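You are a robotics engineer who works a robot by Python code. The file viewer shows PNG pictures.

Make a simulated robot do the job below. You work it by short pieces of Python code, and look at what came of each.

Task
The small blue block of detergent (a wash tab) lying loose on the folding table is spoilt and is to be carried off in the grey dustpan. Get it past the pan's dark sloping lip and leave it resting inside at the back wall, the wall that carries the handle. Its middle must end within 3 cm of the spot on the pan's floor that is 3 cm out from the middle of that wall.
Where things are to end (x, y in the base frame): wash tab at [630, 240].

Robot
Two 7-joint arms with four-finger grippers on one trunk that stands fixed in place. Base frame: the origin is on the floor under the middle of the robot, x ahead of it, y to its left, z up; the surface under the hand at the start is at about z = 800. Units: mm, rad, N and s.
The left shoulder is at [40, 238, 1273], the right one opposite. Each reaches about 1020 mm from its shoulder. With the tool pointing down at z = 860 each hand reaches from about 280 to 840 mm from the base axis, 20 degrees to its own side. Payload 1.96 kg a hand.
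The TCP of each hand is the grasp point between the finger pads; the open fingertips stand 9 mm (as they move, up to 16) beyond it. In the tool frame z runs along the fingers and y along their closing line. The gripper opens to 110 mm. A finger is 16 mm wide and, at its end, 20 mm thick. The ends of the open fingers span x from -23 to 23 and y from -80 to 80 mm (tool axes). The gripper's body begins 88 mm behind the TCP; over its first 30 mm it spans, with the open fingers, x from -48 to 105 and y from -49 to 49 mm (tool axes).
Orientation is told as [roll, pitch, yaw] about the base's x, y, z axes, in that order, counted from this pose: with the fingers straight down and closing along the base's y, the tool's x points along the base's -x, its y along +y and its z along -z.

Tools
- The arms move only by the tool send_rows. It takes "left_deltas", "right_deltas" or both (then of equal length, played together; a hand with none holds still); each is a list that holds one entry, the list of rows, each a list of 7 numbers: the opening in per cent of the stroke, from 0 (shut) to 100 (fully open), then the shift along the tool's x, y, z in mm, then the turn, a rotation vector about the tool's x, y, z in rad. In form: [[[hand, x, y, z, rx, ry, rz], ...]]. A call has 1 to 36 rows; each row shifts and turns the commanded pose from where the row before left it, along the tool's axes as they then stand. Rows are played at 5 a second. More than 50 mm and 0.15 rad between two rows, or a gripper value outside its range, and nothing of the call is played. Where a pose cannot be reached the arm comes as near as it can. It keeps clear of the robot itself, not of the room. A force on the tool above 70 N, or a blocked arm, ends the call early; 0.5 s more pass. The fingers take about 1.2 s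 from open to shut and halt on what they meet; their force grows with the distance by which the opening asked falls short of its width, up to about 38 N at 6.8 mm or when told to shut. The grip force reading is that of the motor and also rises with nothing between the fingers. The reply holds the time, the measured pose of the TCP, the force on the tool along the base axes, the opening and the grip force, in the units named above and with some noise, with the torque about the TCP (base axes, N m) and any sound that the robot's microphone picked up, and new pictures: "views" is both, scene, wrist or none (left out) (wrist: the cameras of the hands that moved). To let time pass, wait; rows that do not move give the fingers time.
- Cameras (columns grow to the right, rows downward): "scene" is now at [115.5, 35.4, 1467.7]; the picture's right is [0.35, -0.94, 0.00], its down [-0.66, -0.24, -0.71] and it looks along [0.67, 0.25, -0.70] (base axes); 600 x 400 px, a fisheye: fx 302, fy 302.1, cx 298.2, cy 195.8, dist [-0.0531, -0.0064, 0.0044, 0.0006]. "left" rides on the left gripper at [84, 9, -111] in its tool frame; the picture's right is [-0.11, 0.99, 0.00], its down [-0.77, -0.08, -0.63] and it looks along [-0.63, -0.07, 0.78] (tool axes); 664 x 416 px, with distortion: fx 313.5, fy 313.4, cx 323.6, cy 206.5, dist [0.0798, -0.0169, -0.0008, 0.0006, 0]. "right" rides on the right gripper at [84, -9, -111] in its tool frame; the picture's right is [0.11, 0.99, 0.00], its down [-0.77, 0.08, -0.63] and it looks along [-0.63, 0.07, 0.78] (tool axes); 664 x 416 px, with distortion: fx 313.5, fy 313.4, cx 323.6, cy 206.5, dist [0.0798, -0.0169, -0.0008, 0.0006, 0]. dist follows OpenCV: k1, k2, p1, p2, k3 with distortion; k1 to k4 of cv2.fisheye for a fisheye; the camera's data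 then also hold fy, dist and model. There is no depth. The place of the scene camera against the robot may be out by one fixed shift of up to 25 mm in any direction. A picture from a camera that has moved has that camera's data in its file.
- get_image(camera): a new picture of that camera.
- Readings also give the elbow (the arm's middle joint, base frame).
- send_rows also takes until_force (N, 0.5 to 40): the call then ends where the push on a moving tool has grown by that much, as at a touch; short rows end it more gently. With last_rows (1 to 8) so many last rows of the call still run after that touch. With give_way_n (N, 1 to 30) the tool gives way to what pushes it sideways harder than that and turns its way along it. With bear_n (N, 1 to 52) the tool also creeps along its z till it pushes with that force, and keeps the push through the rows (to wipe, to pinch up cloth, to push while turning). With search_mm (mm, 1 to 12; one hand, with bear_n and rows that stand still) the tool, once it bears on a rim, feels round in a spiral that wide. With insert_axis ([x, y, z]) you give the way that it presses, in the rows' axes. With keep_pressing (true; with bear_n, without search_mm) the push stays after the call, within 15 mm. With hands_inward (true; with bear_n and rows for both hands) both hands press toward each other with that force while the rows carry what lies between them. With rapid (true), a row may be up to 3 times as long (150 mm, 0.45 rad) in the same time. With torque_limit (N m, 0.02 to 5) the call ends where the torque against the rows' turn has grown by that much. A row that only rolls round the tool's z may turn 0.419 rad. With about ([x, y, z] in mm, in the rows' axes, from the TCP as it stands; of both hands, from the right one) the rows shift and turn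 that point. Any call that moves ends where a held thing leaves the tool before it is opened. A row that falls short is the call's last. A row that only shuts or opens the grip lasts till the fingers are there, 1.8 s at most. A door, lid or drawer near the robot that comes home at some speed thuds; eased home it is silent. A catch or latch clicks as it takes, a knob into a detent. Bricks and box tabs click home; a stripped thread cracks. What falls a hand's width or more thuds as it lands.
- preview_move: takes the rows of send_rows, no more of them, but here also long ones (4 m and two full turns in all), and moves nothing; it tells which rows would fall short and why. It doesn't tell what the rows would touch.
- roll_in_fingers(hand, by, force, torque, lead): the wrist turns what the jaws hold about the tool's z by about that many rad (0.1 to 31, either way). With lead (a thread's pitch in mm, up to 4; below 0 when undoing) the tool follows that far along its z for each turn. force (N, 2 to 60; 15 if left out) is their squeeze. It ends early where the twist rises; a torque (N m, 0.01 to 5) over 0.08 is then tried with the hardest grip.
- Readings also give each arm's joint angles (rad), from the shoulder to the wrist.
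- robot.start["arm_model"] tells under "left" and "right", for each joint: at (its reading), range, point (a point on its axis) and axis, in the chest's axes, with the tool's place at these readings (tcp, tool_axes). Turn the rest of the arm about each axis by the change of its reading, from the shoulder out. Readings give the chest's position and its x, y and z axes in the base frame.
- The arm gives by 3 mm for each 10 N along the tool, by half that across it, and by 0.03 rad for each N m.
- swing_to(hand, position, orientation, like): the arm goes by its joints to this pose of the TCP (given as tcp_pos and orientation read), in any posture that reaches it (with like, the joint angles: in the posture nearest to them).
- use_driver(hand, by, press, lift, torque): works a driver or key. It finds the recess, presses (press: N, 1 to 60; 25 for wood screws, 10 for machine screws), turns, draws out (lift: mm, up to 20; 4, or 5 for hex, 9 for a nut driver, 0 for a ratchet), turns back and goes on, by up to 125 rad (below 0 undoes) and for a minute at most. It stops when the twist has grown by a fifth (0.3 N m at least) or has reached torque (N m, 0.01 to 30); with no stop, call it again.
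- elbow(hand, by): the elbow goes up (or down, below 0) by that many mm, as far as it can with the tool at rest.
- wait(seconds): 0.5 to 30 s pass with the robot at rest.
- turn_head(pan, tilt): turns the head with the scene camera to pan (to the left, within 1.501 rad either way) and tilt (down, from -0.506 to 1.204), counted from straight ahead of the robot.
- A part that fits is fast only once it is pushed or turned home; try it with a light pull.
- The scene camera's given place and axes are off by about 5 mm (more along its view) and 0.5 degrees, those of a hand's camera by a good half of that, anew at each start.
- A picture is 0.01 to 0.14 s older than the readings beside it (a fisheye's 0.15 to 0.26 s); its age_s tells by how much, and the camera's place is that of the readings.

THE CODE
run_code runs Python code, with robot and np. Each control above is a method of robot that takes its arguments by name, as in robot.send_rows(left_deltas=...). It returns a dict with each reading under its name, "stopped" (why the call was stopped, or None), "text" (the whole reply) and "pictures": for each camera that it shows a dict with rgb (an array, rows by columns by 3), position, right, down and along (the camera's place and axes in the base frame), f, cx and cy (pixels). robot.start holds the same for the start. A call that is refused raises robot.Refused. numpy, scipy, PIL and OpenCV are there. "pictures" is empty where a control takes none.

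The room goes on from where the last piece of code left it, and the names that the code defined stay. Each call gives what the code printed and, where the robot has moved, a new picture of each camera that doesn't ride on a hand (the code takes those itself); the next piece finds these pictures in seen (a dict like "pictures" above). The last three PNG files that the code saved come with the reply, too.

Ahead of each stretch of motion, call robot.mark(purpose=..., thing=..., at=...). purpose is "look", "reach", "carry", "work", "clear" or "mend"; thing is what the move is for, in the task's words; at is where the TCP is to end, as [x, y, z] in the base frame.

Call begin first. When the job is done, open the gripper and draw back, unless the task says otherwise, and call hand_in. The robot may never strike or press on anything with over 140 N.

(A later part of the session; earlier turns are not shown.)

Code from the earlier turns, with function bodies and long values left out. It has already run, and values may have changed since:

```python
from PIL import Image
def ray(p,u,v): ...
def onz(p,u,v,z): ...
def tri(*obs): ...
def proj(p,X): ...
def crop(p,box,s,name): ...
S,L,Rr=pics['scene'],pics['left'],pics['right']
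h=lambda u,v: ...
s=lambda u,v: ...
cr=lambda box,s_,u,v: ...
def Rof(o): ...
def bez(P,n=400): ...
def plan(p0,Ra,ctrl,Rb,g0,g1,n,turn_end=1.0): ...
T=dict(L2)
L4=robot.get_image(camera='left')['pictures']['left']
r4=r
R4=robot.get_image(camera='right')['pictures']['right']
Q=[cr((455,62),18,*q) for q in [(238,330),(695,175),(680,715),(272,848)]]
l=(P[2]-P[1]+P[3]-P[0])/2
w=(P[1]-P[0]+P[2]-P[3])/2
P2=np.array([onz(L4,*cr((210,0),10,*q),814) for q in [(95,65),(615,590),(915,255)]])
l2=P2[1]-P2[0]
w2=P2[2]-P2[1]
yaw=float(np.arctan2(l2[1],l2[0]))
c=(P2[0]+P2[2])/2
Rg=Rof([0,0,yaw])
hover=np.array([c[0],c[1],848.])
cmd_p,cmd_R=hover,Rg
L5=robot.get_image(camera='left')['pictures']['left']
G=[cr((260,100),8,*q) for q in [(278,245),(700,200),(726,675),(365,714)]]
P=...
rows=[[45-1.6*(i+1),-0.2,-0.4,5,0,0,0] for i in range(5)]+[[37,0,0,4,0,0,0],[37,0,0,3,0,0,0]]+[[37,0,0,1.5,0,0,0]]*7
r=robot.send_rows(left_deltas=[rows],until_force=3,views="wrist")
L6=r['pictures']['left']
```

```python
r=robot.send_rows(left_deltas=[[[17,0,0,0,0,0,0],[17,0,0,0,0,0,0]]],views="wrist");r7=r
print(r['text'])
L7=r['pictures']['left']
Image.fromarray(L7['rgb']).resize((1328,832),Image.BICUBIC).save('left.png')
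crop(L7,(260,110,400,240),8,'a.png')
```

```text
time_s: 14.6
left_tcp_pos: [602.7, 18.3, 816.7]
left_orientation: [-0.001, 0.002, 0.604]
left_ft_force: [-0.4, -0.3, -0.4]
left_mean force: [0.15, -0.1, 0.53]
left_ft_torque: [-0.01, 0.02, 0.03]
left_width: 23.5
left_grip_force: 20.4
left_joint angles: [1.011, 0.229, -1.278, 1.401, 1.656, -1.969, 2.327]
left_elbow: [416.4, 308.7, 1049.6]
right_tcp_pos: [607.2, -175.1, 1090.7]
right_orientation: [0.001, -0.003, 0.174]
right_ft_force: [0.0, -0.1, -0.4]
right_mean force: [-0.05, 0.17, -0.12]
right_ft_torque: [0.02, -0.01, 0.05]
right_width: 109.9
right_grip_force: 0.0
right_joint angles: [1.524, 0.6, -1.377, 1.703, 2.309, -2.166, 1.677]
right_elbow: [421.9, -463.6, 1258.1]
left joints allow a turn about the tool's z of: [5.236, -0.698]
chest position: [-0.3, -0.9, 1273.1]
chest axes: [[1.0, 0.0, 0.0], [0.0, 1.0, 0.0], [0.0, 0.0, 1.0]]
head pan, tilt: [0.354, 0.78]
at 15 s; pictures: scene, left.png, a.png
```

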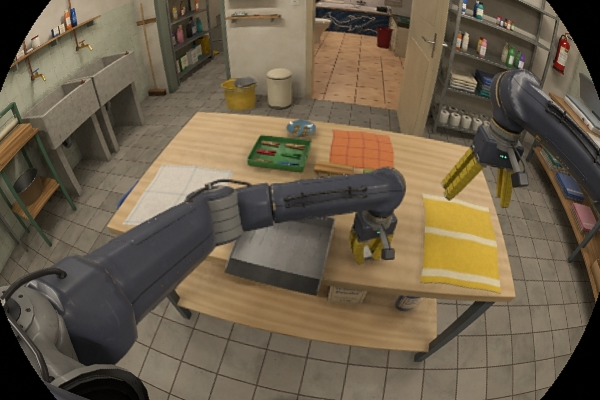

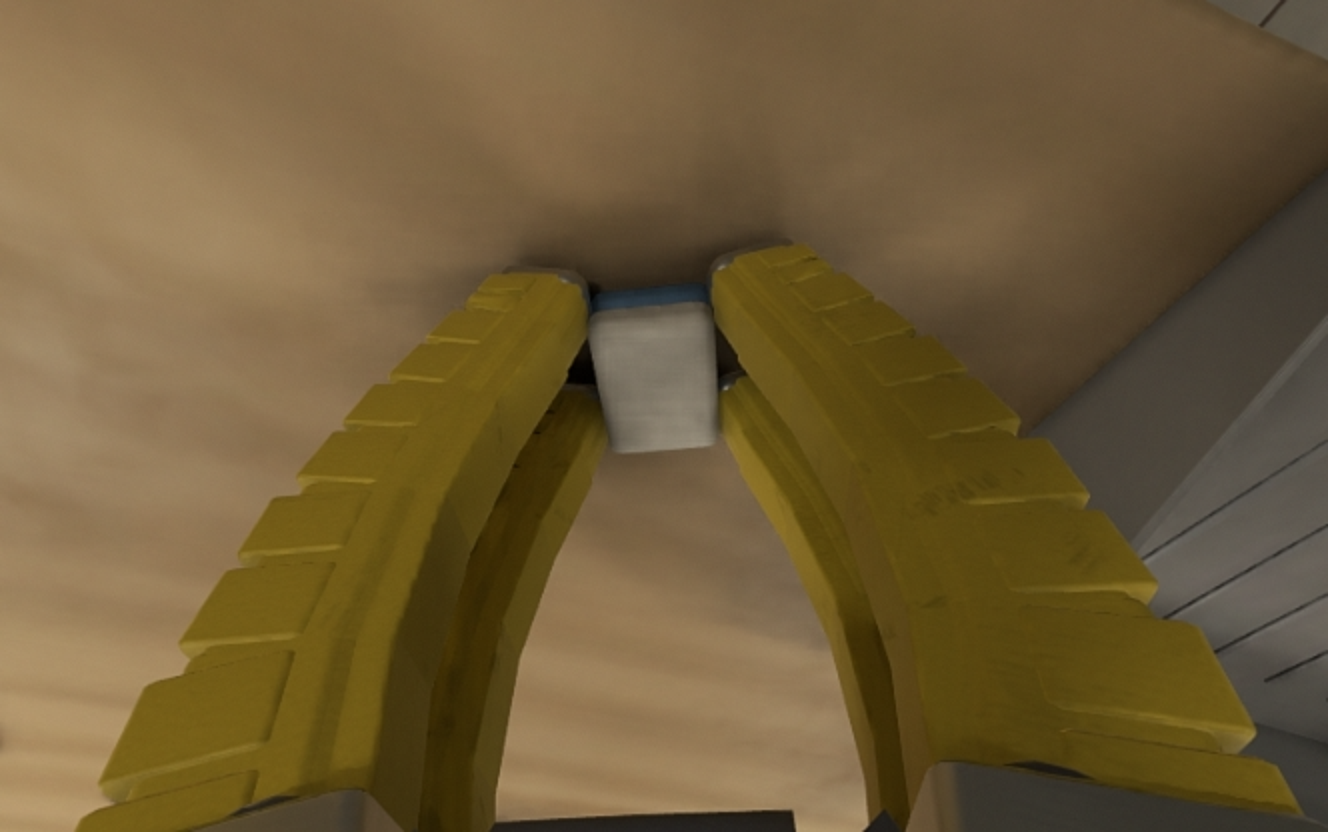

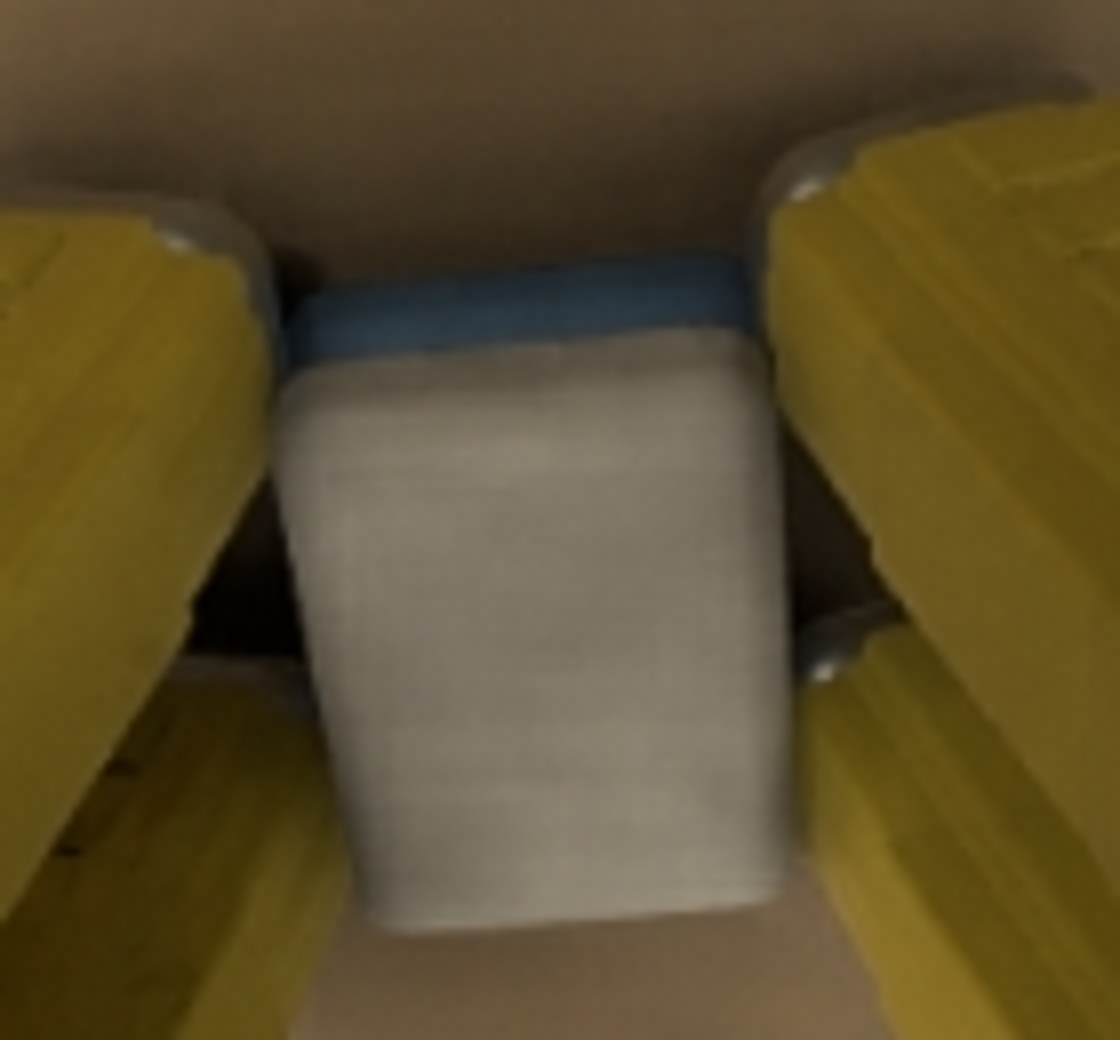

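```python
cmd_p=np.array([602.3,18.3,816.]);cmd_R=Rg
Rp=Rof([0,-0.08,0.095])
place=np.array([610,241,820.])
over=np.array([603,240.5,870.])
rows,pts=plan(cmd_p,cmd_R,[[602,19,865],[601,45,897],[600,130,898],[600,215,897],[601,240,890],over],Rp,17,17,22,0.9)
print(pts.round())
robot.mark(purpose="carry",thing="wash tab",at=place.tolist())
r=robot.send_rows(left_deltas=[rows],views="wrist");r8=r
print(over,r['text'])
cmd_p,cmd_R=over,Rp
L8=robot.get_image(camera='left')['pictures']['left']
Image.fromarray(L8['rgb']).resize((1328,832),Image.BICUBIC).save('left.png')
R8=robot.get_image(camera='right')['pictures']['right']
crop(R8,(464,0,664,270),4,'b.png')
```

```text
[[602.  18. 818.]
 [602.  18. 823.]
 [602.  19. 831.]
 [602.  20. 841.]
 [602.  23. 854.]
 [602.  28. 868.]
 [601.  38. 880.]
 [601.  53. 889.]
 [601.  71. 894.]
 [601.  90. 897.]
 [600. 110. 898.]
 [600. 130. 898.]
 [600. 149. 898.]
 [600. 168. 897.]
 [600. 186. 897.]
 [600. 202. 896.]
 [600. 217. 894.]
 [601. 229. 891.]
 [602. 237. 884.]
 [602. 240. 877.]
 [603. 240. 872.]
 [603. 240. 870.]]
[603.  240.5 870. ] time_s: 19.3
left_tcp_pos: [603.2, 240.3, 871.1]
left_orientation: [0.0, -0.081, 0.098]
left_ft_force: [0.7, 0.8, -0.8]
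left_ft_torque: [0.0, -0.02, 0.0]
left_width: 23.5
left_grip_force: 20.8
left_joint angles: [0.956, 0.665, -1.1, 1.703, 1.709, -2.012, 1.656]
left_elbow: [348.9, 486.6, 1071.1]
right_tcp_pos: [607.2, -175.1, 1090.7]
right_orientation: [0.001, -0.003, 0.174]
right_ft_force: [0.0, 0.6, 0.4]
right_ft_torque: [0.01, 0.03, 0.01]
right_width: 109.9
right_grip_force: 0.2
right_joint angles: [1.524, 0.6, -1.377, 1.703, 2.309, -2.166, 1.677]
right_elbow: [420.2, -463.7, 1262.7]
left joints allow a turn about the tool's z of: [4.712, -1.396]
chest position: [-0.3, -0.9, 1273.1]
chest axes: [[1.0, 0.0, 0.0], [0.0, 1.0, 0.0], [0.0, 0.0, 1.0]]
head pan, tilt: [0.354, 0.78]
at 19 s; pictures: scene, left.png, b.png
```

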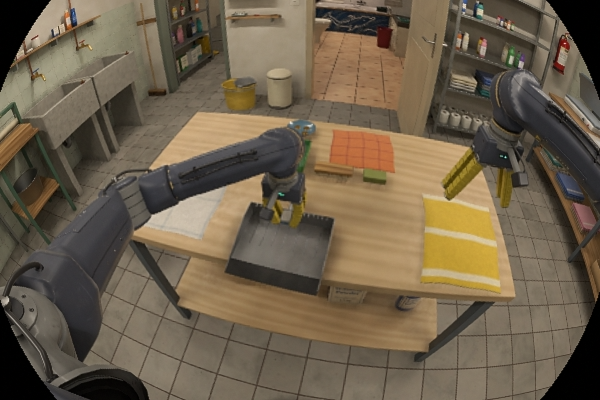

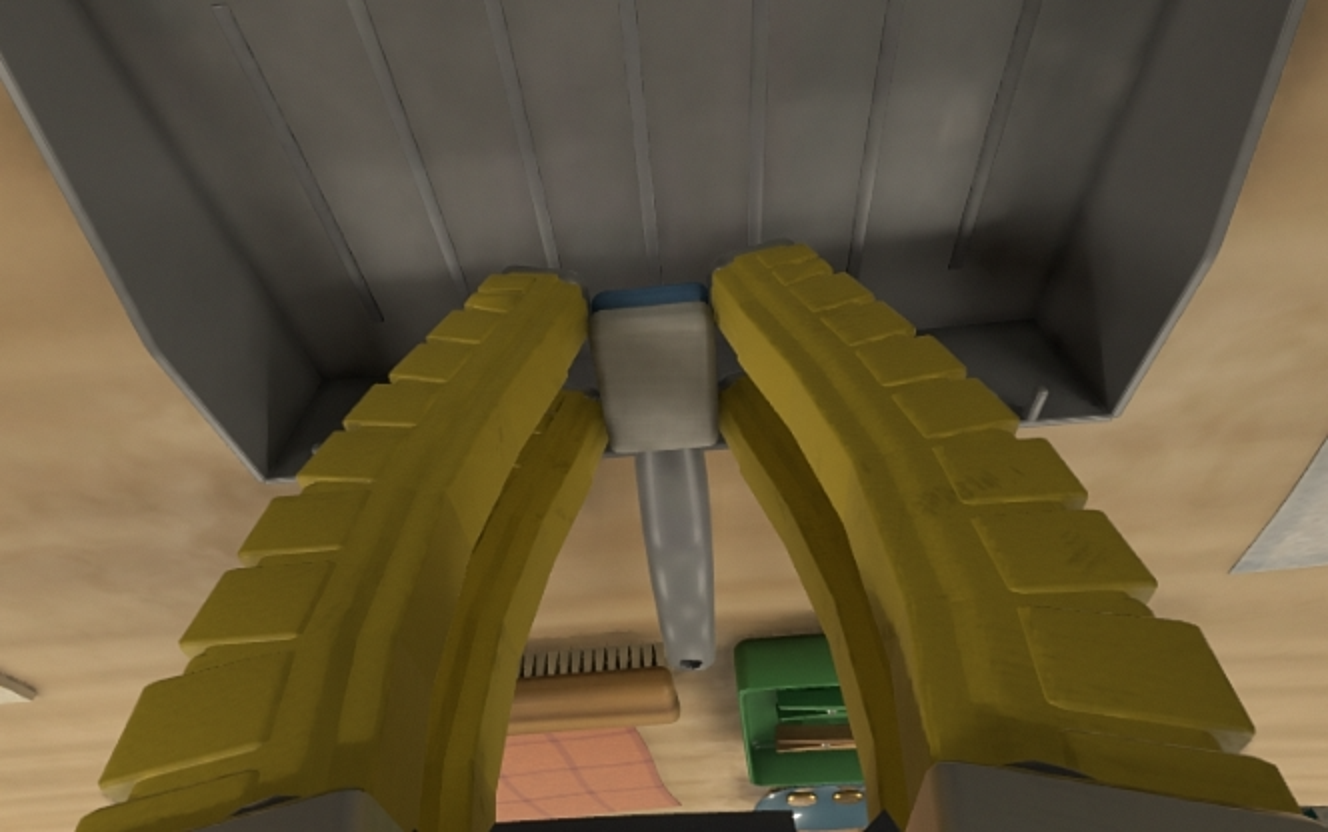

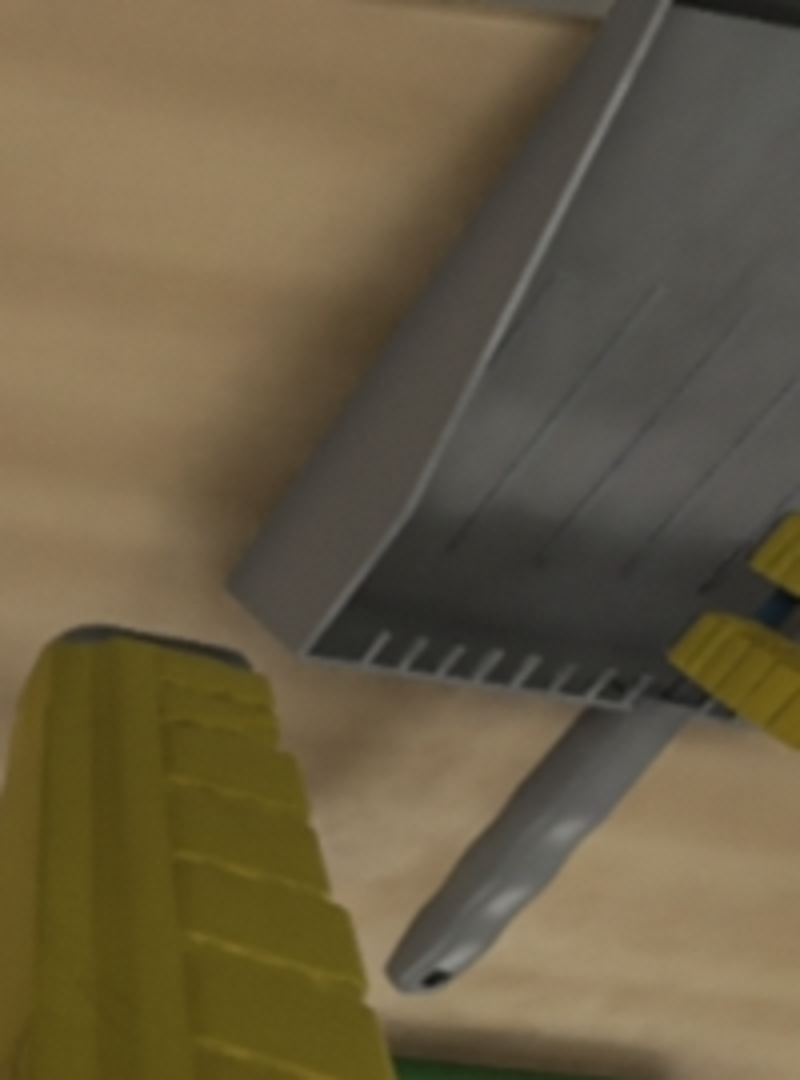

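```python
a,b=onz(L8,*h(322,379),803),onz(L8,*h(1036,319),803);print('floor corners',a,b,(a+b)/2)
a2,b2=onz(L8,*h(266,479),846),onz(L8,*h(1112,416),846);print('top corners',a2,b2,(a2+b2)/2)
print('tooth',onz(L8,*h(1045,389),845),onz(L8,*h(1033,420),845))
print('rib end',tri((L8,*h(955,268)),(L,*h(609,292))),tri((L8,*h(378,321)),(L,*h(319,294))))
print('top corner',tri((L8,*h(1116,418)),(L,*h(661,361))))
d=(b-a)[:2]/np.linalg.norm((b-a)[:2]);n=np.array([-d[1],d[0]]);spot=(a+b)[:2]/2+30*n;print('spot',spot)
print('tcp from cam',L8['position']-Rof(r8['left_orientation'])@T['position'])
```

```text
floor corners [656.50150153 124.90708421 803.        ] [634.72923146 369.23977256 803.        ] [645.6153665  247.07342838 803.        ]
top corners [660.60748123 122.22381192 846.        ] [637.92718724 372.01211484 846.        ] [649.26733423 247.11796338 846.        ]
tooth [628.18088543 350.4081784  845.        ] [640.11853445 352.08042648 845.        ]
rib end (array([609.2, 332.1, 811.5]), [0.4, 0.4]) (array([614.5, 164.1, 828.1]), [0.5, 0.5])
top corner (array([630.4, 365.6, 853.6]), [0.7, 0.7])
spot [615.73376836 244.41070557]
tcp from cam [602.7415322  240.91381258 873.76049872]
at 19 s; pictures: none, as the robot has not moved
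```

```python
tgt=np.array([611,242,825.])
dv=Rp.T@(tgt-cmd_p)/10
dn=Rp.T@np.array([0,0,-1.5])
rows=[[17,*dv.tolist(),0,0,0]]*10+[[17,*dn.tolist(),0,0,0]]*7
robot.mark(purpose="carry",thing="wash tab",at=[611,242,820])
r=robot.send_rows(left_deltas=[rows],until_force=2.5,views="wrist");r9=r
print(r['text'])
L9=r['pictures']['left']
Image.fromarray(L9['rgb']).resize((1328,832),Image.BICUBIC).save('left.png')
crop(robot.get_image(camera='right')['pictures']['right'],(464,0,664,270),4,'b.png')
```

```text
time_s: 22.9
left_tcp_pos: [611.3, 243.6, 821.2]
left_orientation: [0.0, -0.081, 0.098]
left_ft_force: [1.3, 0.4, 0.8]
left_ft_torque: [-0.01, 0.01, -0.02]
left_width: 23.5
left_grip_force: 20.8
left_joint angles: [0.885, 0.632, -1.087, 1.609, 1.588, -1.913, 1.541]
left_elbow: [339.2, 476.8, 1048.1]
right_tcp_pos: [607.2, -175.1, 1090.7]
right_orientation: [0.001, -0.003, 0.174]
right_ft_force: [0.0, 0.3, 0.5]
right_ft_torque: [0.01, 0.0, 0.01]
right_width: 109.9
right_grip_force: 0.2
right_joint angles: [1.524, 0.6, -1.377, 1.703, 2.309, -2.166, 1.677]
right_elbow: [420.2, -463.7, 1262.7]
left joints allow a turn about the tool's z of: [4.538, -1.396]
chest position: [-0.3, -0.9, 1273.1]
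chest axes: [[1.0, 0.0, 0.0], [0.0, 1.0, 0.0], [0.0, 0.0, 1.0]]
head pan, tilt: [0.354, 0.78]
stopped in row 15 (left hand): the force on the tool changed by as much as was asked; the commanded pose now lies on the row's line, as far along as the tool got
at 23 s; pictures: scene, left.png, b.png
```

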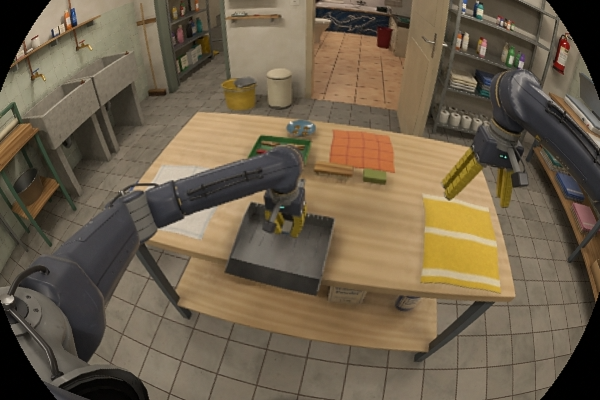

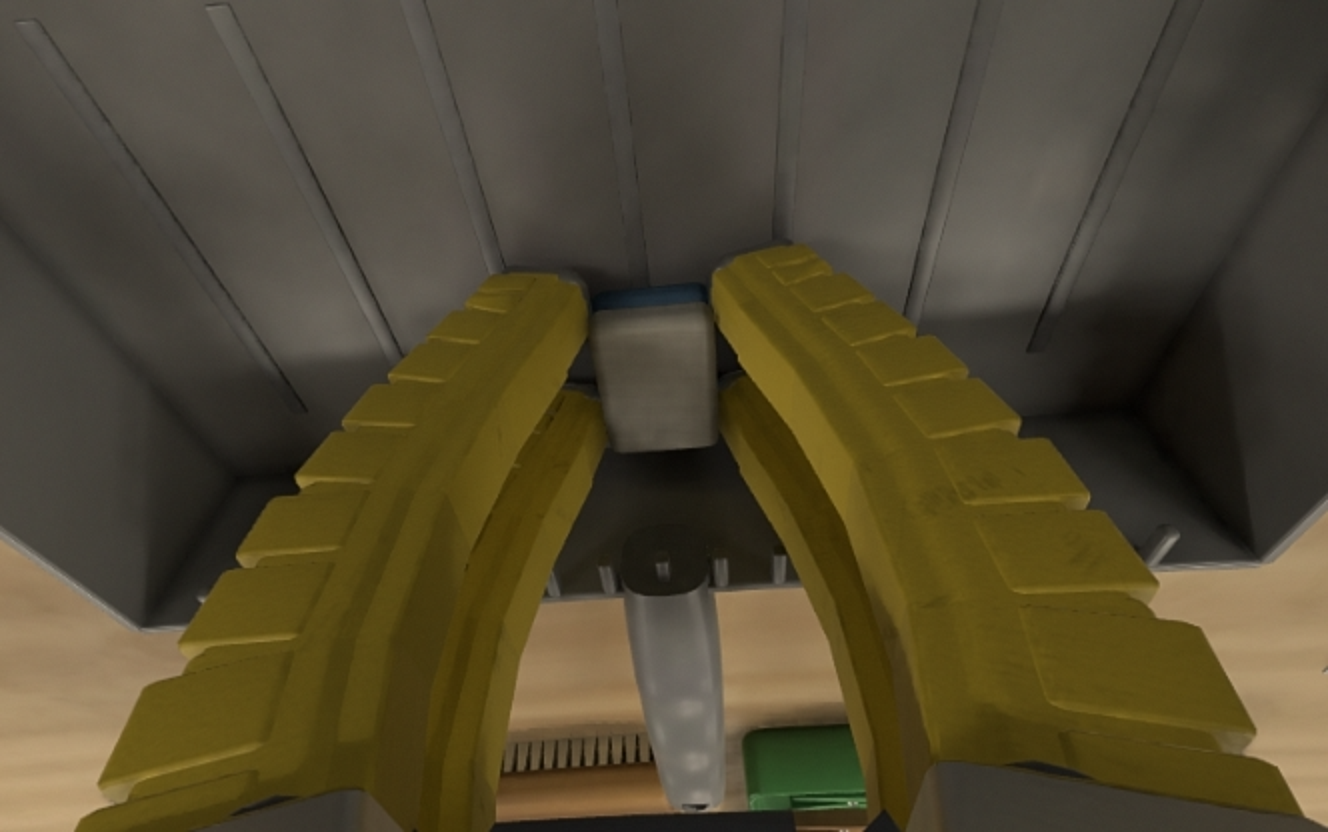

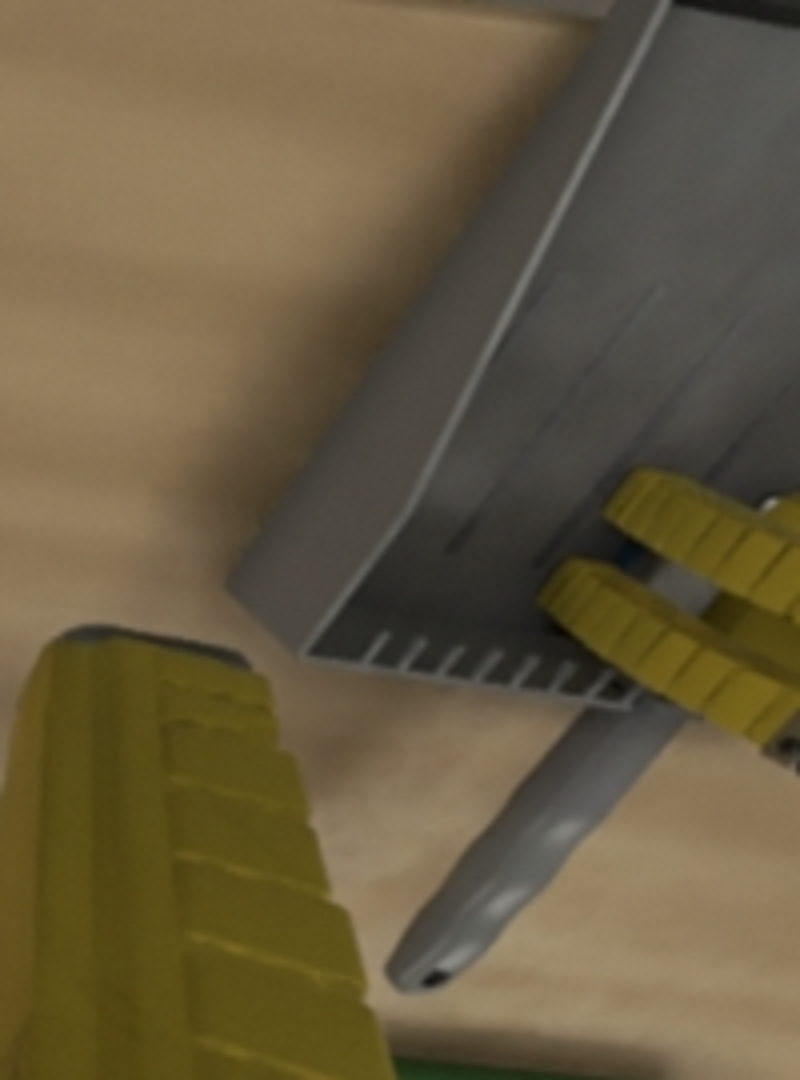

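```python
cmd_p=np.array(r9['left_tcp_pos'])
end=np.array([560,275,1000.])
rows,pts=plan(cmd_p,Rp,[cmd_p+[-6,-0.5,50],cmd_p+[-15,0,110],end],Rp,42,42,12)
for i,g in enumerate([42,42,42,42,50,60,70,80,90,100,100,100]): rows[i][0]=g
robot.mark(purpose="clear",thing="wash tab",at=end.tolist())
r=robot.send_rows(left_deltas=[[[42,0,0,0,0,0,0]]+rows],views="wrist")
print(r['text'])
LA=robot.get_image(camera='left')['pictures']['left'];RA=robot.get_image(camera='right')['pictures']['right'];SA=robot.get_image(camera='scene')['pictures']['scene']
Image.fromarray(LA['rgb']).resize((1328,832),Image.BICUBIC).save('left.png')
crop(RA,(464,0,664,270),4,'b.png');crop(SA,(200,110,440,310),6,'c.png')
```

```text
time_s: 26.4
left_tcp_pos: [557.9, 275.5, 999.8]
left_orientation: [0.002, -0.083, 0.098]
left_ft_force: [0.3, 0.5, -0.2]
left_ft_torque: [0.0, 0.0, 0.0]
left_width: 109.7
left_grip_force: 0.1
left_joint angles: [1.19, 0.84, -1.168, 1.948, 2.046, -2.149, 1.864]
left_elbow: [339.8, 546.8, 1166.6]
right_tcp_pos: [607.1, -175.1, 1090.7]
right_orientation: [0.001, -0.003, 0.174]
right_ft_force: [-0.3, 0.3, -0.2]
right_ft_torque: [-0.01, -0.01, 0.01]
right_width: 109.9
right_grip_force: 0.1
right_joint angles: [1.524, 0.6, -1.377, 1.703, 2.309, -2.166, 1.677]
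right_elbow: [420.2, -463.7, 1262.7]
left joints allow a turn about the tool's z of: [5.236, -1.222]
chest position: [-0.4, -0.9, 1273.1]
chest axes: [[1.0, 0.0, 0.0001], [0.0, 1.0, 0.0], [-0.0001, 0.0, 1.0]]
head pan, tilt: [0.354, 0.78]
at 26 s; pictures: scene, left.png, b.png, c.png
```

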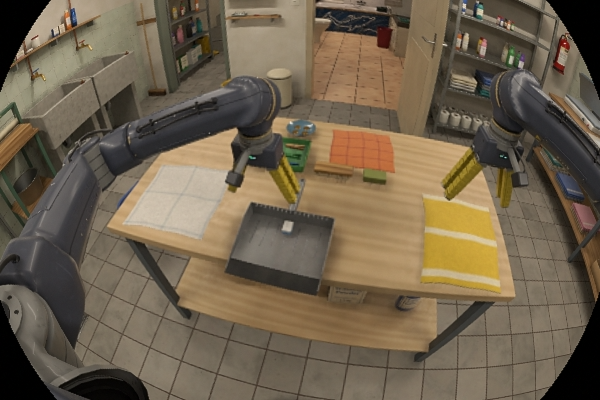

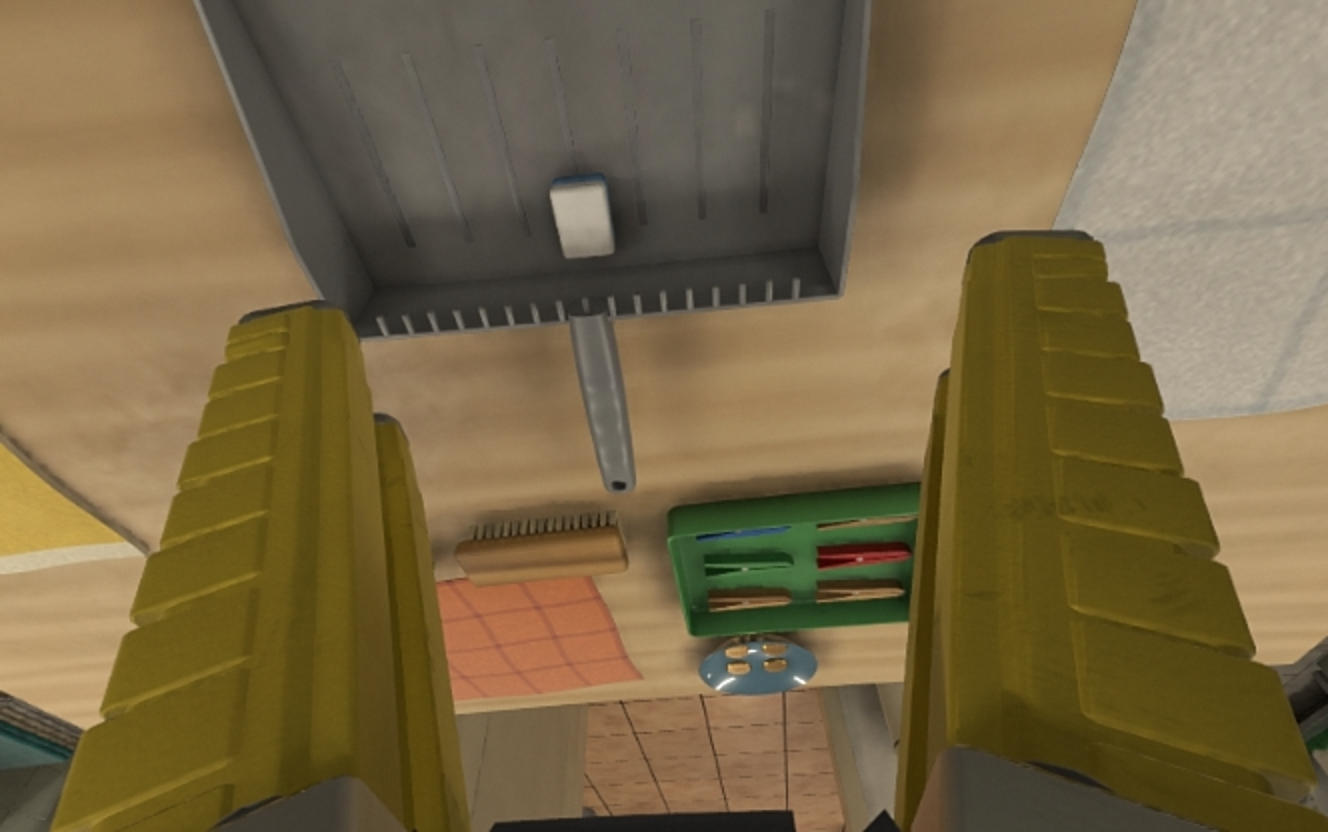

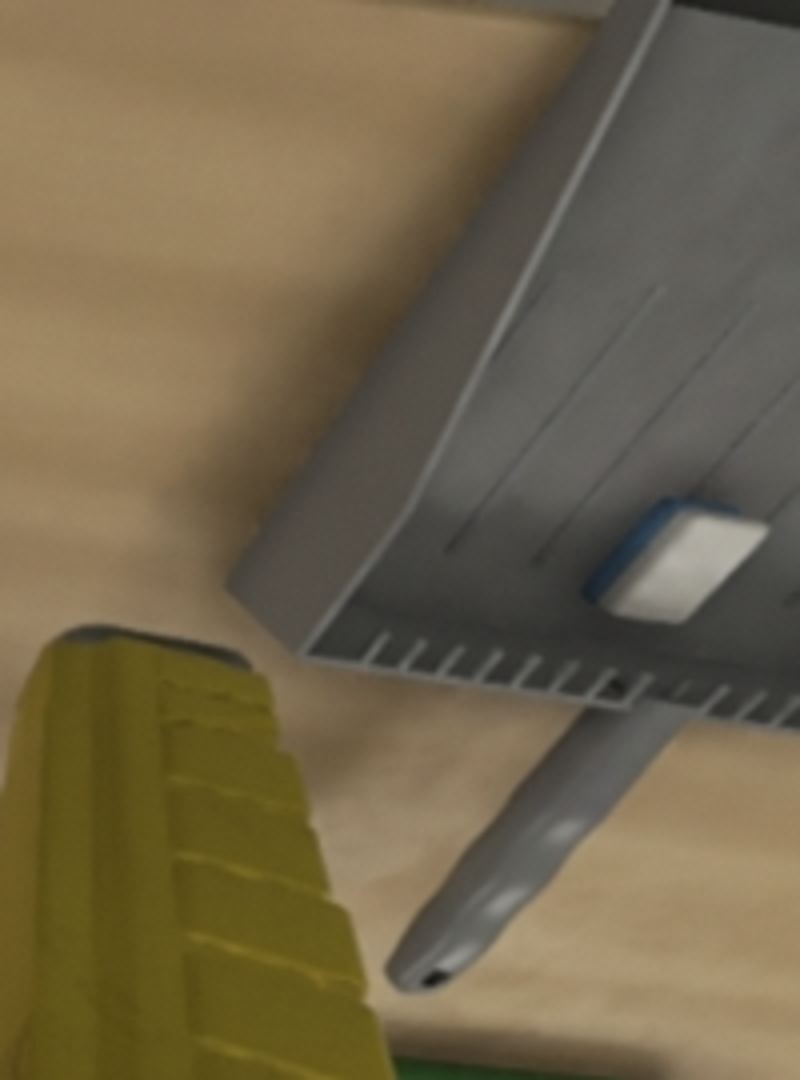

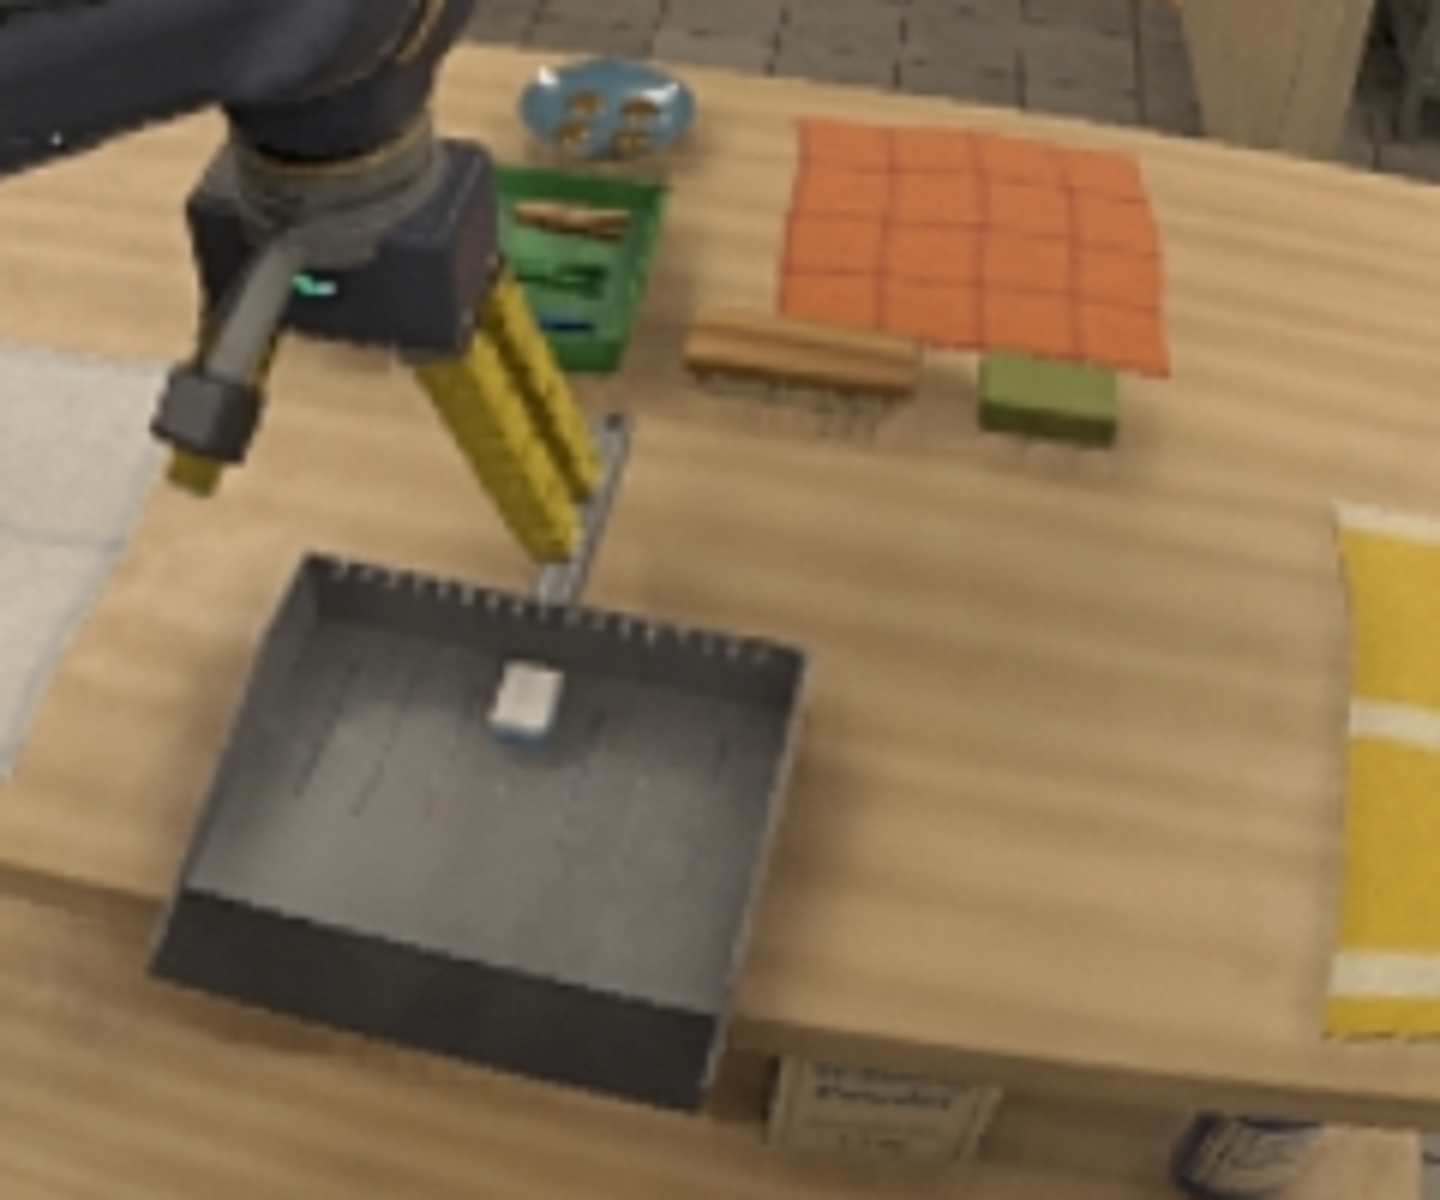

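```python
t,e=tri((LA,*h(583,221)),(RA,*cr((464,0),4,692,568)),(SA,*s(527,694)))
a,b=onz(LA,*h(375,288),803),onz(LA,*h(819,247),803)
d=(b-a)[:2]/np.linalg.norm((b-a)[:2]);spot=(a+b)[:2]/2+30*np.array([-d[1],d[0]])
print(t,e,spot,np.linalg.norm(t[:2]-spot),np.linalg.norm(t[:2]-[630,240]))
```

```text
[609.9 247.1 817.8] [2.4, 1.6, 3.6] [614.62143643 243.66057123] 5.841372456573237 21.317129262637614
at 26 s; pictures: none, as the robot has not moved
```

Request:
hand_in()

```text
Handed in.
```

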